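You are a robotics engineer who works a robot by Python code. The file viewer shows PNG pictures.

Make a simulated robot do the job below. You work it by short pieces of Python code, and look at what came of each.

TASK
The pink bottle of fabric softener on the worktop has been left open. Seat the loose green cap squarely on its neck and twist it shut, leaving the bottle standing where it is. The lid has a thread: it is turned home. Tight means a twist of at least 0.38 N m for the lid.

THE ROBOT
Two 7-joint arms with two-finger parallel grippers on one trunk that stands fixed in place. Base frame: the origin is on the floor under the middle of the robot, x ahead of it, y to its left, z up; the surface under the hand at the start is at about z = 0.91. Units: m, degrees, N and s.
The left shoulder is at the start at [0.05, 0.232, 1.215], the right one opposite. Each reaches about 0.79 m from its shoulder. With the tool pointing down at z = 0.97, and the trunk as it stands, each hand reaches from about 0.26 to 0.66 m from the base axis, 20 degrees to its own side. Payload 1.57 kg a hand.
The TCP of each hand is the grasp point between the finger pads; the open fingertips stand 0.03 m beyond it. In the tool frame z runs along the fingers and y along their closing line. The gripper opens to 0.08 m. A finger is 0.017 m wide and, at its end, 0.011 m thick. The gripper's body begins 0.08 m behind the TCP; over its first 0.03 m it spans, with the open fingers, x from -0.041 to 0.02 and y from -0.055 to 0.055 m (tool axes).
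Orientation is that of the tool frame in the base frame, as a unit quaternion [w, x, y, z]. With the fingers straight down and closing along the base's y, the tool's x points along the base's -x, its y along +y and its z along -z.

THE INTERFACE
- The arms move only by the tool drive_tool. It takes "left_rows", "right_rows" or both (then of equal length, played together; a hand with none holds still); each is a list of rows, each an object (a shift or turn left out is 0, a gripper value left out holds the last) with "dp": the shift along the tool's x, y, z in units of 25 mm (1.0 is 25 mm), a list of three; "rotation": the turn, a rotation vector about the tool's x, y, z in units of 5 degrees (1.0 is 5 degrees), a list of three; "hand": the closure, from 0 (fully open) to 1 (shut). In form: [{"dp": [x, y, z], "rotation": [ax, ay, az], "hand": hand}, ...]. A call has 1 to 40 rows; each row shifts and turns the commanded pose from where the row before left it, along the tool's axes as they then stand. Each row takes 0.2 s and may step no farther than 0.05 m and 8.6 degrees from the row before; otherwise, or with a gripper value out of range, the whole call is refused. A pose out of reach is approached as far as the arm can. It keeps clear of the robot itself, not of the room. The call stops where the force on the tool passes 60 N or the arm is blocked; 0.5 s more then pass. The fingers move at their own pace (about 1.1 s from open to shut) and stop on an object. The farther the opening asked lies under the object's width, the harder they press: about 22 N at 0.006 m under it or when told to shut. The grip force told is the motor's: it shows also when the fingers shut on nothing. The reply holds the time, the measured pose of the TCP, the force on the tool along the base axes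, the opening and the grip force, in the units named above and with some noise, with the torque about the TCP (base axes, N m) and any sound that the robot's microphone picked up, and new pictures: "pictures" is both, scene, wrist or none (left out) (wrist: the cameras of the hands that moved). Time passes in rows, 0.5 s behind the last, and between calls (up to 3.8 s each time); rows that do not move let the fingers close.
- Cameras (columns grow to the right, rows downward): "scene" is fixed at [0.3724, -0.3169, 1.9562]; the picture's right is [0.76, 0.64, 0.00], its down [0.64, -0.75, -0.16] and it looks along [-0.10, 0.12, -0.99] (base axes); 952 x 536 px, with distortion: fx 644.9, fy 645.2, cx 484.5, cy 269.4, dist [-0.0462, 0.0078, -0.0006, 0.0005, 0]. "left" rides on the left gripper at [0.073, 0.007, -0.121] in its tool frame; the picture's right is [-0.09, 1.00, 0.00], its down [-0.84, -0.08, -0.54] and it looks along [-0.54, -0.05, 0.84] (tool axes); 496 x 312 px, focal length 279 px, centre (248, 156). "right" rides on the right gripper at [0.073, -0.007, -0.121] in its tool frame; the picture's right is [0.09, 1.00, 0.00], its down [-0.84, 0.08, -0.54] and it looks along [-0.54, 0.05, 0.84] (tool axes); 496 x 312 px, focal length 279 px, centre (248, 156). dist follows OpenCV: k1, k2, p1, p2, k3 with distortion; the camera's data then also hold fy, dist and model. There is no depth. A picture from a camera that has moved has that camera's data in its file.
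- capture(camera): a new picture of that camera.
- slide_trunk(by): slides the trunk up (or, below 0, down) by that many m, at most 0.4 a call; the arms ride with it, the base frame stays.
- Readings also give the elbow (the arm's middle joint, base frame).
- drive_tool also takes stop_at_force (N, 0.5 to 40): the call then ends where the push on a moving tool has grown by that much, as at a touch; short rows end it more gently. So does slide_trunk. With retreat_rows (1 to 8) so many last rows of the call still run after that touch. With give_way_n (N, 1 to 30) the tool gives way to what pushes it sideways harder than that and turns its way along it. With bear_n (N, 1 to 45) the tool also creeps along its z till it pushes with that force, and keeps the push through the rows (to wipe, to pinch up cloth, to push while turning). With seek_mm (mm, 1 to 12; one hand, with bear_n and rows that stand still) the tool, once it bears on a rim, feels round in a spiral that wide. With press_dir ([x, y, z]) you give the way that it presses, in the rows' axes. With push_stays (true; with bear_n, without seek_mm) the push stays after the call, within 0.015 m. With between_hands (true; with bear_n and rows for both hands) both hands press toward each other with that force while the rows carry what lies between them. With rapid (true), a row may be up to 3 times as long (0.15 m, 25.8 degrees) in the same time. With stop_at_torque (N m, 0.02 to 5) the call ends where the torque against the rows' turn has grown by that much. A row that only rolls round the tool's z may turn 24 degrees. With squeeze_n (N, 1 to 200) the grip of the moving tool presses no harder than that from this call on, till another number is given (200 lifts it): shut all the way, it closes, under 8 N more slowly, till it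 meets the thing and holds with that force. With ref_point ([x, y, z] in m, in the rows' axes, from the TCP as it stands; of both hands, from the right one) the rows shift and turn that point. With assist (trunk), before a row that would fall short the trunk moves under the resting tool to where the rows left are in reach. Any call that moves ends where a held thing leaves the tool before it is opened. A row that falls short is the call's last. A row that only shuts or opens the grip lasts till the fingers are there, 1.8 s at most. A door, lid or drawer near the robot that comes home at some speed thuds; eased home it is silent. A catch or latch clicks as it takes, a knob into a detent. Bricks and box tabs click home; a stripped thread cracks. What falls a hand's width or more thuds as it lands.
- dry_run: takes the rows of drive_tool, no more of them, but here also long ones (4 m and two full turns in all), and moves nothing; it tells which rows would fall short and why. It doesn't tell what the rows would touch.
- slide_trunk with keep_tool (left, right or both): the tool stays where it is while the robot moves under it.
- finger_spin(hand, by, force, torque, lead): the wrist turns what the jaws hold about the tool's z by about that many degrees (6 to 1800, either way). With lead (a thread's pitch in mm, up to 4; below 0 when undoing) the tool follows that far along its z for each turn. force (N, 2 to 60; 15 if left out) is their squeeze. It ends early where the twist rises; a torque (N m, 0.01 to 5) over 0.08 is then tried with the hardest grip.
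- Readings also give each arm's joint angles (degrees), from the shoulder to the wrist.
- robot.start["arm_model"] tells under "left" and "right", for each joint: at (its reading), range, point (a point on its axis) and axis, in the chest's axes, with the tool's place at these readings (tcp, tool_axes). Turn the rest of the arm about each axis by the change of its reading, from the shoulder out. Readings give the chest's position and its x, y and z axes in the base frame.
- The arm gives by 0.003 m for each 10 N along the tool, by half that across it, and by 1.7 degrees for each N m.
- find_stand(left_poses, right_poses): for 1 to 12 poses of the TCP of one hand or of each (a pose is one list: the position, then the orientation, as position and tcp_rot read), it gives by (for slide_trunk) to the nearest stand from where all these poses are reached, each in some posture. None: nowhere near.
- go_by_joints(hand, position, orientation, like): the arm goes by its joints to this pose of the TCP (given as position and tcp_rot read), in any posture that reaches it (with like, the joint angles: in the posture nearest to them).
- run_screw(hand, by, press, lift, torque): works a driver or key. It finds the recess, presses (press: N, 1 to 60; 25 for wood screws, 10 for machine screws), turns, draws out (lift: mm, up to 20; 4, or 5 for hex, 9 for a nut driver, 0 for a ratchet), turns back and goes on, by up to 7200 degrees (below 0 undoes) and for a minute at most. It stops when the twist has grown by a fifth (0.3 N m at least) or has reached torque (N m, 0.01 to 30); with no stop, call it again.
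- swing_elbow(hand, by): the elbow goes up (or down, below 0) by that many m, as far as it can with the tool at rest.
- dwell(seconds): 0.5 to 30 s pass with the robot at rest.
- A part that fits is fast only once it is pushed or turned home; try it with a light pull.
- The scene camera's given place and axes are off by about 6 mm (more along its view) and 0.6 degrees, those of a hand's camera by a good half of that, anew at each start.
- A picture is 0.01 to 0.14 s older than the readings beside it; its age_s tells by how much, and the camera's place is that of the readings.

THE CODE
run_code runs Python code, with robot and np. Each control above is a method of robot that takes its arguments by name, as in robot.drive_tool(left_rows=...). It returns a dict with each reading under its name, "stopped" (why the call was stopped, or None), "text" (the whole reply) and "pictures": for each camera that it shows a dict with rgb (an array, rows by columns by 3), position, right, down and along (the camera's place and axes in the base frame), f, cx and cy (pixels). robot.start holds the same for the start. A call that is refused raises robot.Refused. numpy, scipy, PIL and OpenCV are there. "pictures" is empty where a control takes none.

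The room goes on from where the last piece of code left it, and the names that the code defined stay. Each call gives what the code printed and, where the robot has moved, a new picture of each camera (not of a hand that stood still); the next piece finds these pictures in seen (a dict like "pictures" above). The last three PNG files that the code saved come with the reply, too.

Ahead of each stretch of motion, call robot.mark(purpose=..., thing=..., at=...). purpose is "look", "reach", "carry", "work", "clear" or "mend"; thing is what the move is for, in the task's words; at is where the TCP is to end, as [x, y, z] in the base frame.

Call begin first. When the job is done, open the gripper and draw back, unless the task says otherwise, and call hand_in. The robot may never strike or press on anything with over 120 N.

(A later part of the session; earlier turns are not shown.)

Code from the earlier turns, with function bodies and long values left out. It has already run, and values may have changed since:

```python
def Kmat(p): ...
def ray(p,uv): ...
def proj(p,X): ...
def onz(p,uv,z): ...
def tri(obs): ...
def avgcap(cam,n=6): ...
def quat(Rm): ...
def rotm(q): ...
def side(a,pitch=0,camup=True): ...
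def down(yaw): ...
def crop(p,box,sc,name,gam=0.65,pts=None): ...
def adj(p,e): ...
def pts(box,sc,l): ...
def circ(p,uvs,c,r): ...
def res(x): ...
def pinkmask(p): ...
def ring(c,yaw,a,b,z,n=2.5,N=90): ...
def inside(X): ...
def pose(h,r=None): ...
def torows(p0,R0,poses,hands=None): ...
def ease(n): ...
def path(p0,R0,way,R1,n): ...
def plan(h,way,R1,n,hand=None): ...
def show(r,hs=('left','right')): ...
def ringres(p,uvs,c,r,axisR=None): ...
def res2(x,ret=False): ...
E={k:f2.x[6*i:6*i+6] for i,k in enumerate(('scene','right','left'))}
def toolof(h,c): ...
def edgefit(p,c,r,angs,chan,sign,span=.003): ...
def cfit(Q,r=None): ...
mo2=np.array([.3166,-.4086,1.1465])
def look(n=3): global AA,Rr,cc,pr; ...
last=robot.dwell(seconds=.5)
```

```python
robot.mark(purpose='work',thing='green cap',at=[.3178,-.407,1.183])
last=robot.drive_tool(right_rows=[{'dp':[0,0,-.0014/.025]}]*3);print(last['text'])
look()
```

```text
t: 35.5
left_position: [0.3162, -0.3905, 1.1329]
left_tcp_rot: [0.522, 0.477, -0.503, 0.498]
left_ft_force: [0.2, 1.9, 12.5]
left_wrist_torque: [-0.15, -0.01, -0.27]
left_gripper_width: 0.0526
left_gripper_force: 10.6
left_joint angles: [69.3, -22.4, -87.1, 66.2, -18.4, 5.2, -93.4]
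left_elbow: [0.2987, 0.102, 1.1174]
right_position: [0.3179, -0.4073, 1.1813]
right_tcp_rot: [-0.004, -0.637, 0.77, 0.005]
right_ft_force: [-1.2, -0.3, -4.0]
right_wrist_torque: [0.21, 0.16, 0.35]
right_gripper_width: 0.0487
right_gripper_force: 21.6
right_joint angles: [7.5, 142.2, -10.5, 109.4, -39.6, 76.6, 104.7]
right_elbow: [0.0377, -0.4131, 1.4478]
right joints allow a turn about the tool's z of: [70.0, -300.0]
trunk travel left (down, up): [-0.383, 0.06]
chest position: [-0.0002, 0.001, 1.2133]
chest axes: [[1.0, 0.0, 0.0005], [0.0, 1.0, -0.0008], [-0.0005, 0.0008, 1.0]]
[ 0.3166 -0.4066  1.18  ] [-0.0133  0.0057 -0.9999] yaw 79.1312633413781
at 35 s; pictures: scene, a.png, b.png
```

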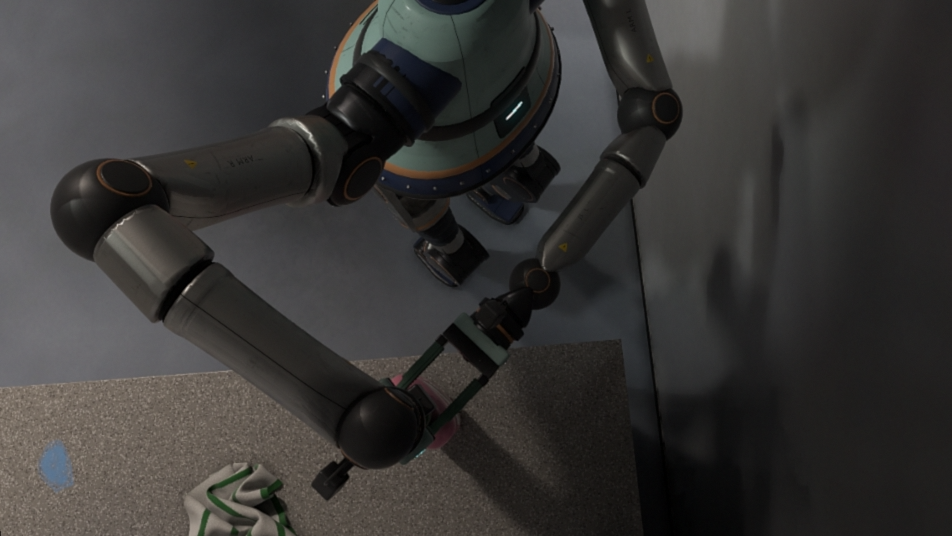

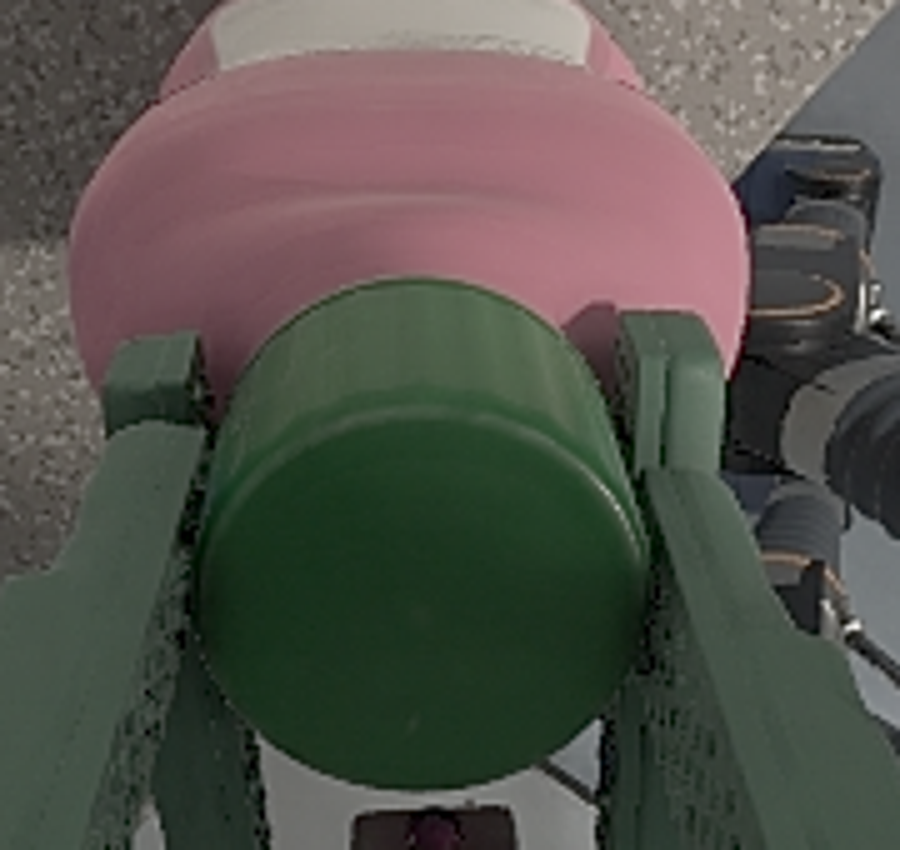

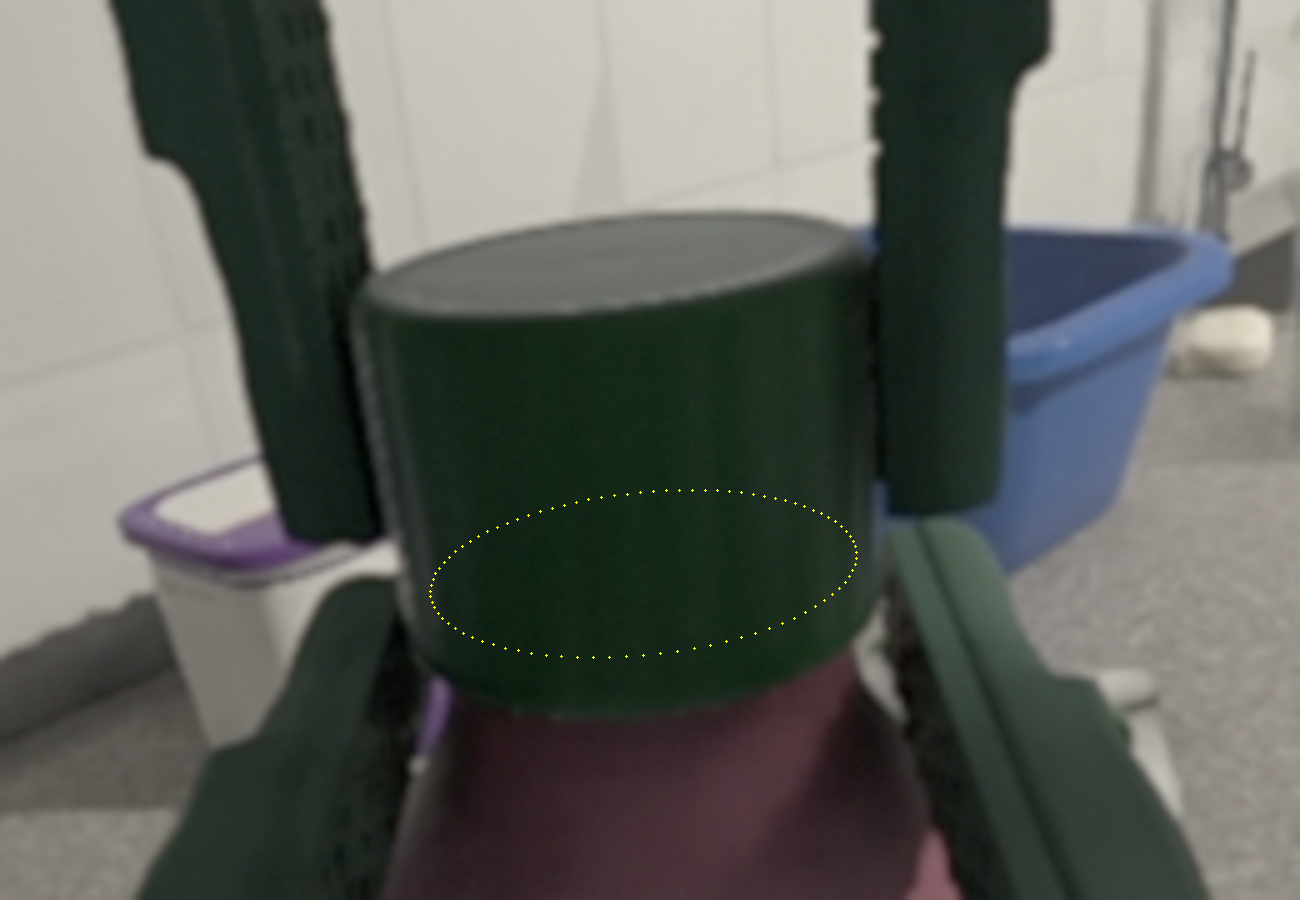

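```python
u=lambda x,y,z:[x/.025,y/.025,z/.025]
RR=[{'hand':.3},{'hand':.15},{'hand':0.,'dp':u(0,0,-.003)}]+[{'dp':u(0,0,-d)} for d in(.008,.014,.016,.016,.014,.010,.006,.003)]+[{}]*4
LR=[{},{},{},{'dp':u(.003,0,0),'hand':.3},{'dp':u(.004,0,0),'hand':.2},{'dp':u(.004,0,0),'hand':.08},{'dp':u(.002,0,-.002),'hand':0.}]+[{'dp':u(.001,0,-d)} for d in(.008,.016,.024,.028,.028,.022,.014,.006)]
d=robot.dry_run(left_rows=LR,right_rows=RR);print(len(LR),len(RR),d['text'])
if d['text'].startswith('every'):
    robot.mark(purpose='clear',thing='green cap and pink bottle',at=[.318,-.407,1.272])
    last=robot.drive_tool(left_rows=LR,right_rows=RR);print(last['text'])
    AF={k:avgcap(k,3) for k in('right','left','scene')};cf={k:adj(AF[k],E[k]) for k in AF}
    o=np.r_[ring(mo2,0,.0244,.0244,1.141,2),ring(mo2,0,.0242,.0242,1.1758,2),ring(mo2,-11,.055,.033,1.07),ring(mo2,-11,.055,.033,.912)]
    crop(AF['left'],(160,0,340,250),4,'a.png',pts=proj(cf['left'],o));crop(AF['right'],(160,0,340,140),6,'b.png',pts=proj(cf['right'],o))
```

```text
15 15 every row is in reach
t: 40.5
left_position: [0.324, -0.2426, 1.1422]
left_tcp_rot: [0.519, 0.481, -0.503, 0.496]
left_ft_force: [0.0, 0.0, 0.7]
left_wrist_torque: [0.0, 0.0, -0.03]
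left_gripper_width: 0.0799
left_gripper_force: 0.0
left_joint angles: [73.8, 7.8, -89.3, 101.9, -17.4, -1.2, -88.6]
left_elbow: [0.3318, 0.2506, 1.1272]
right_position: [0.3173, -0.4091, 1.2723]
right_tcp_rot: [-0.004, -0.634, 0.773, 0.003]
right_ft_force: [0.2, -1.1, 0.9]
right_wrist_torque: [-0.01, -0.05, 0.0]
right_gripper_width: 0.0797
right_gripper_force: 0.1
right_joint angles: [7.9, 136.2, 5.8, 95.6, -42.3, 98.4, 109.4]
right_elbow: [0.0398, -0.4327, 1.43]
left joints allow a turn about the tool's z of: [180.0, -340.0]
right joints allow a turn about the tool's z of: [70.0, -290.0]
trunk travel left (down, up): [-0.383, 0.06]
chest position: [0.0006, 0.0008, 1.2143]
chest axes: [[1.0, 0.0, 0.0], [0.0, 1.0, -0.0001], [0.0, 0.0001, 1.0]]
at 40 s; pictures: scene, right, left, a.png, b.png
```

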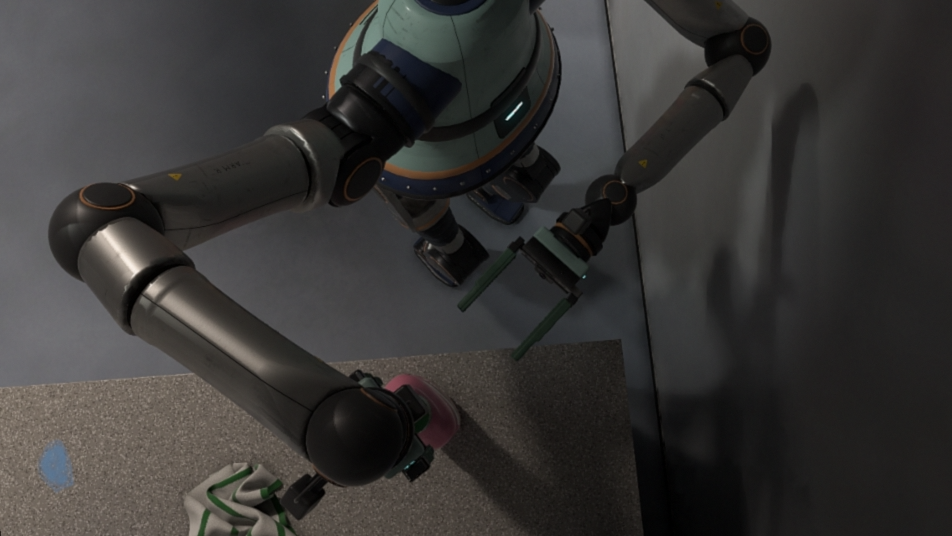

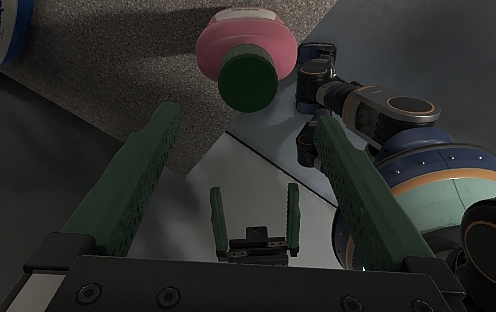

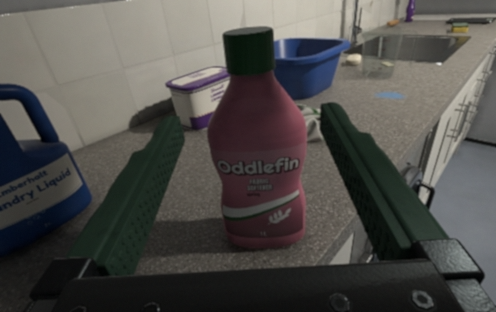

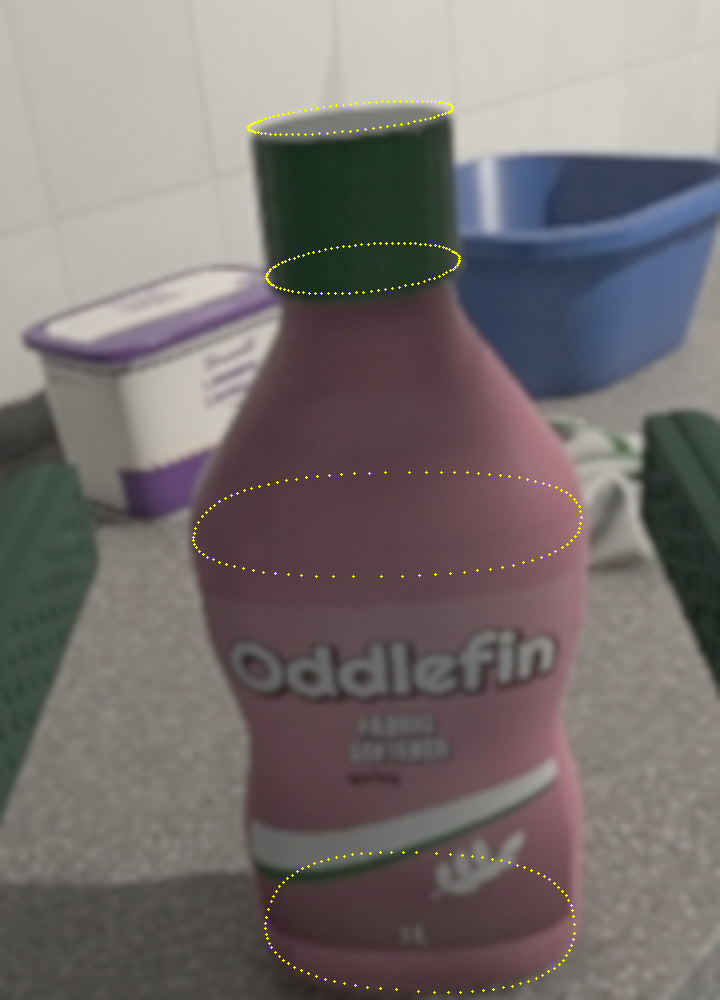

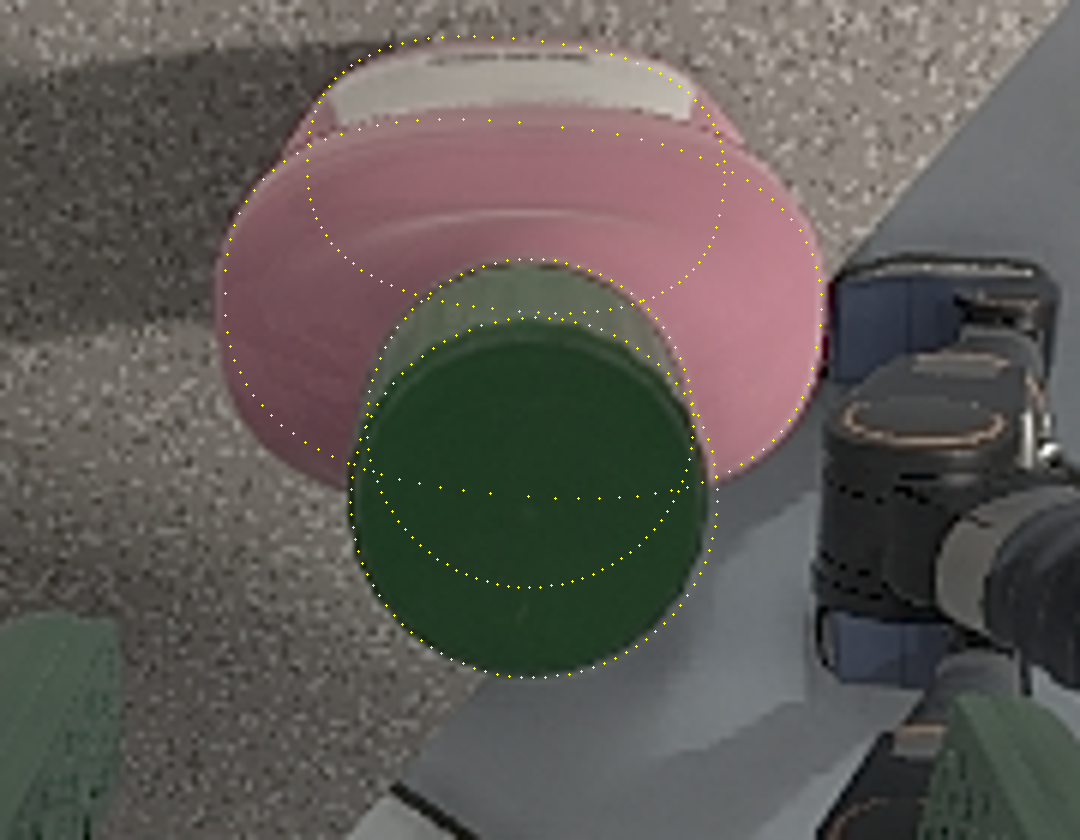

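Request:
hand_in()

```text
Handed in.
```

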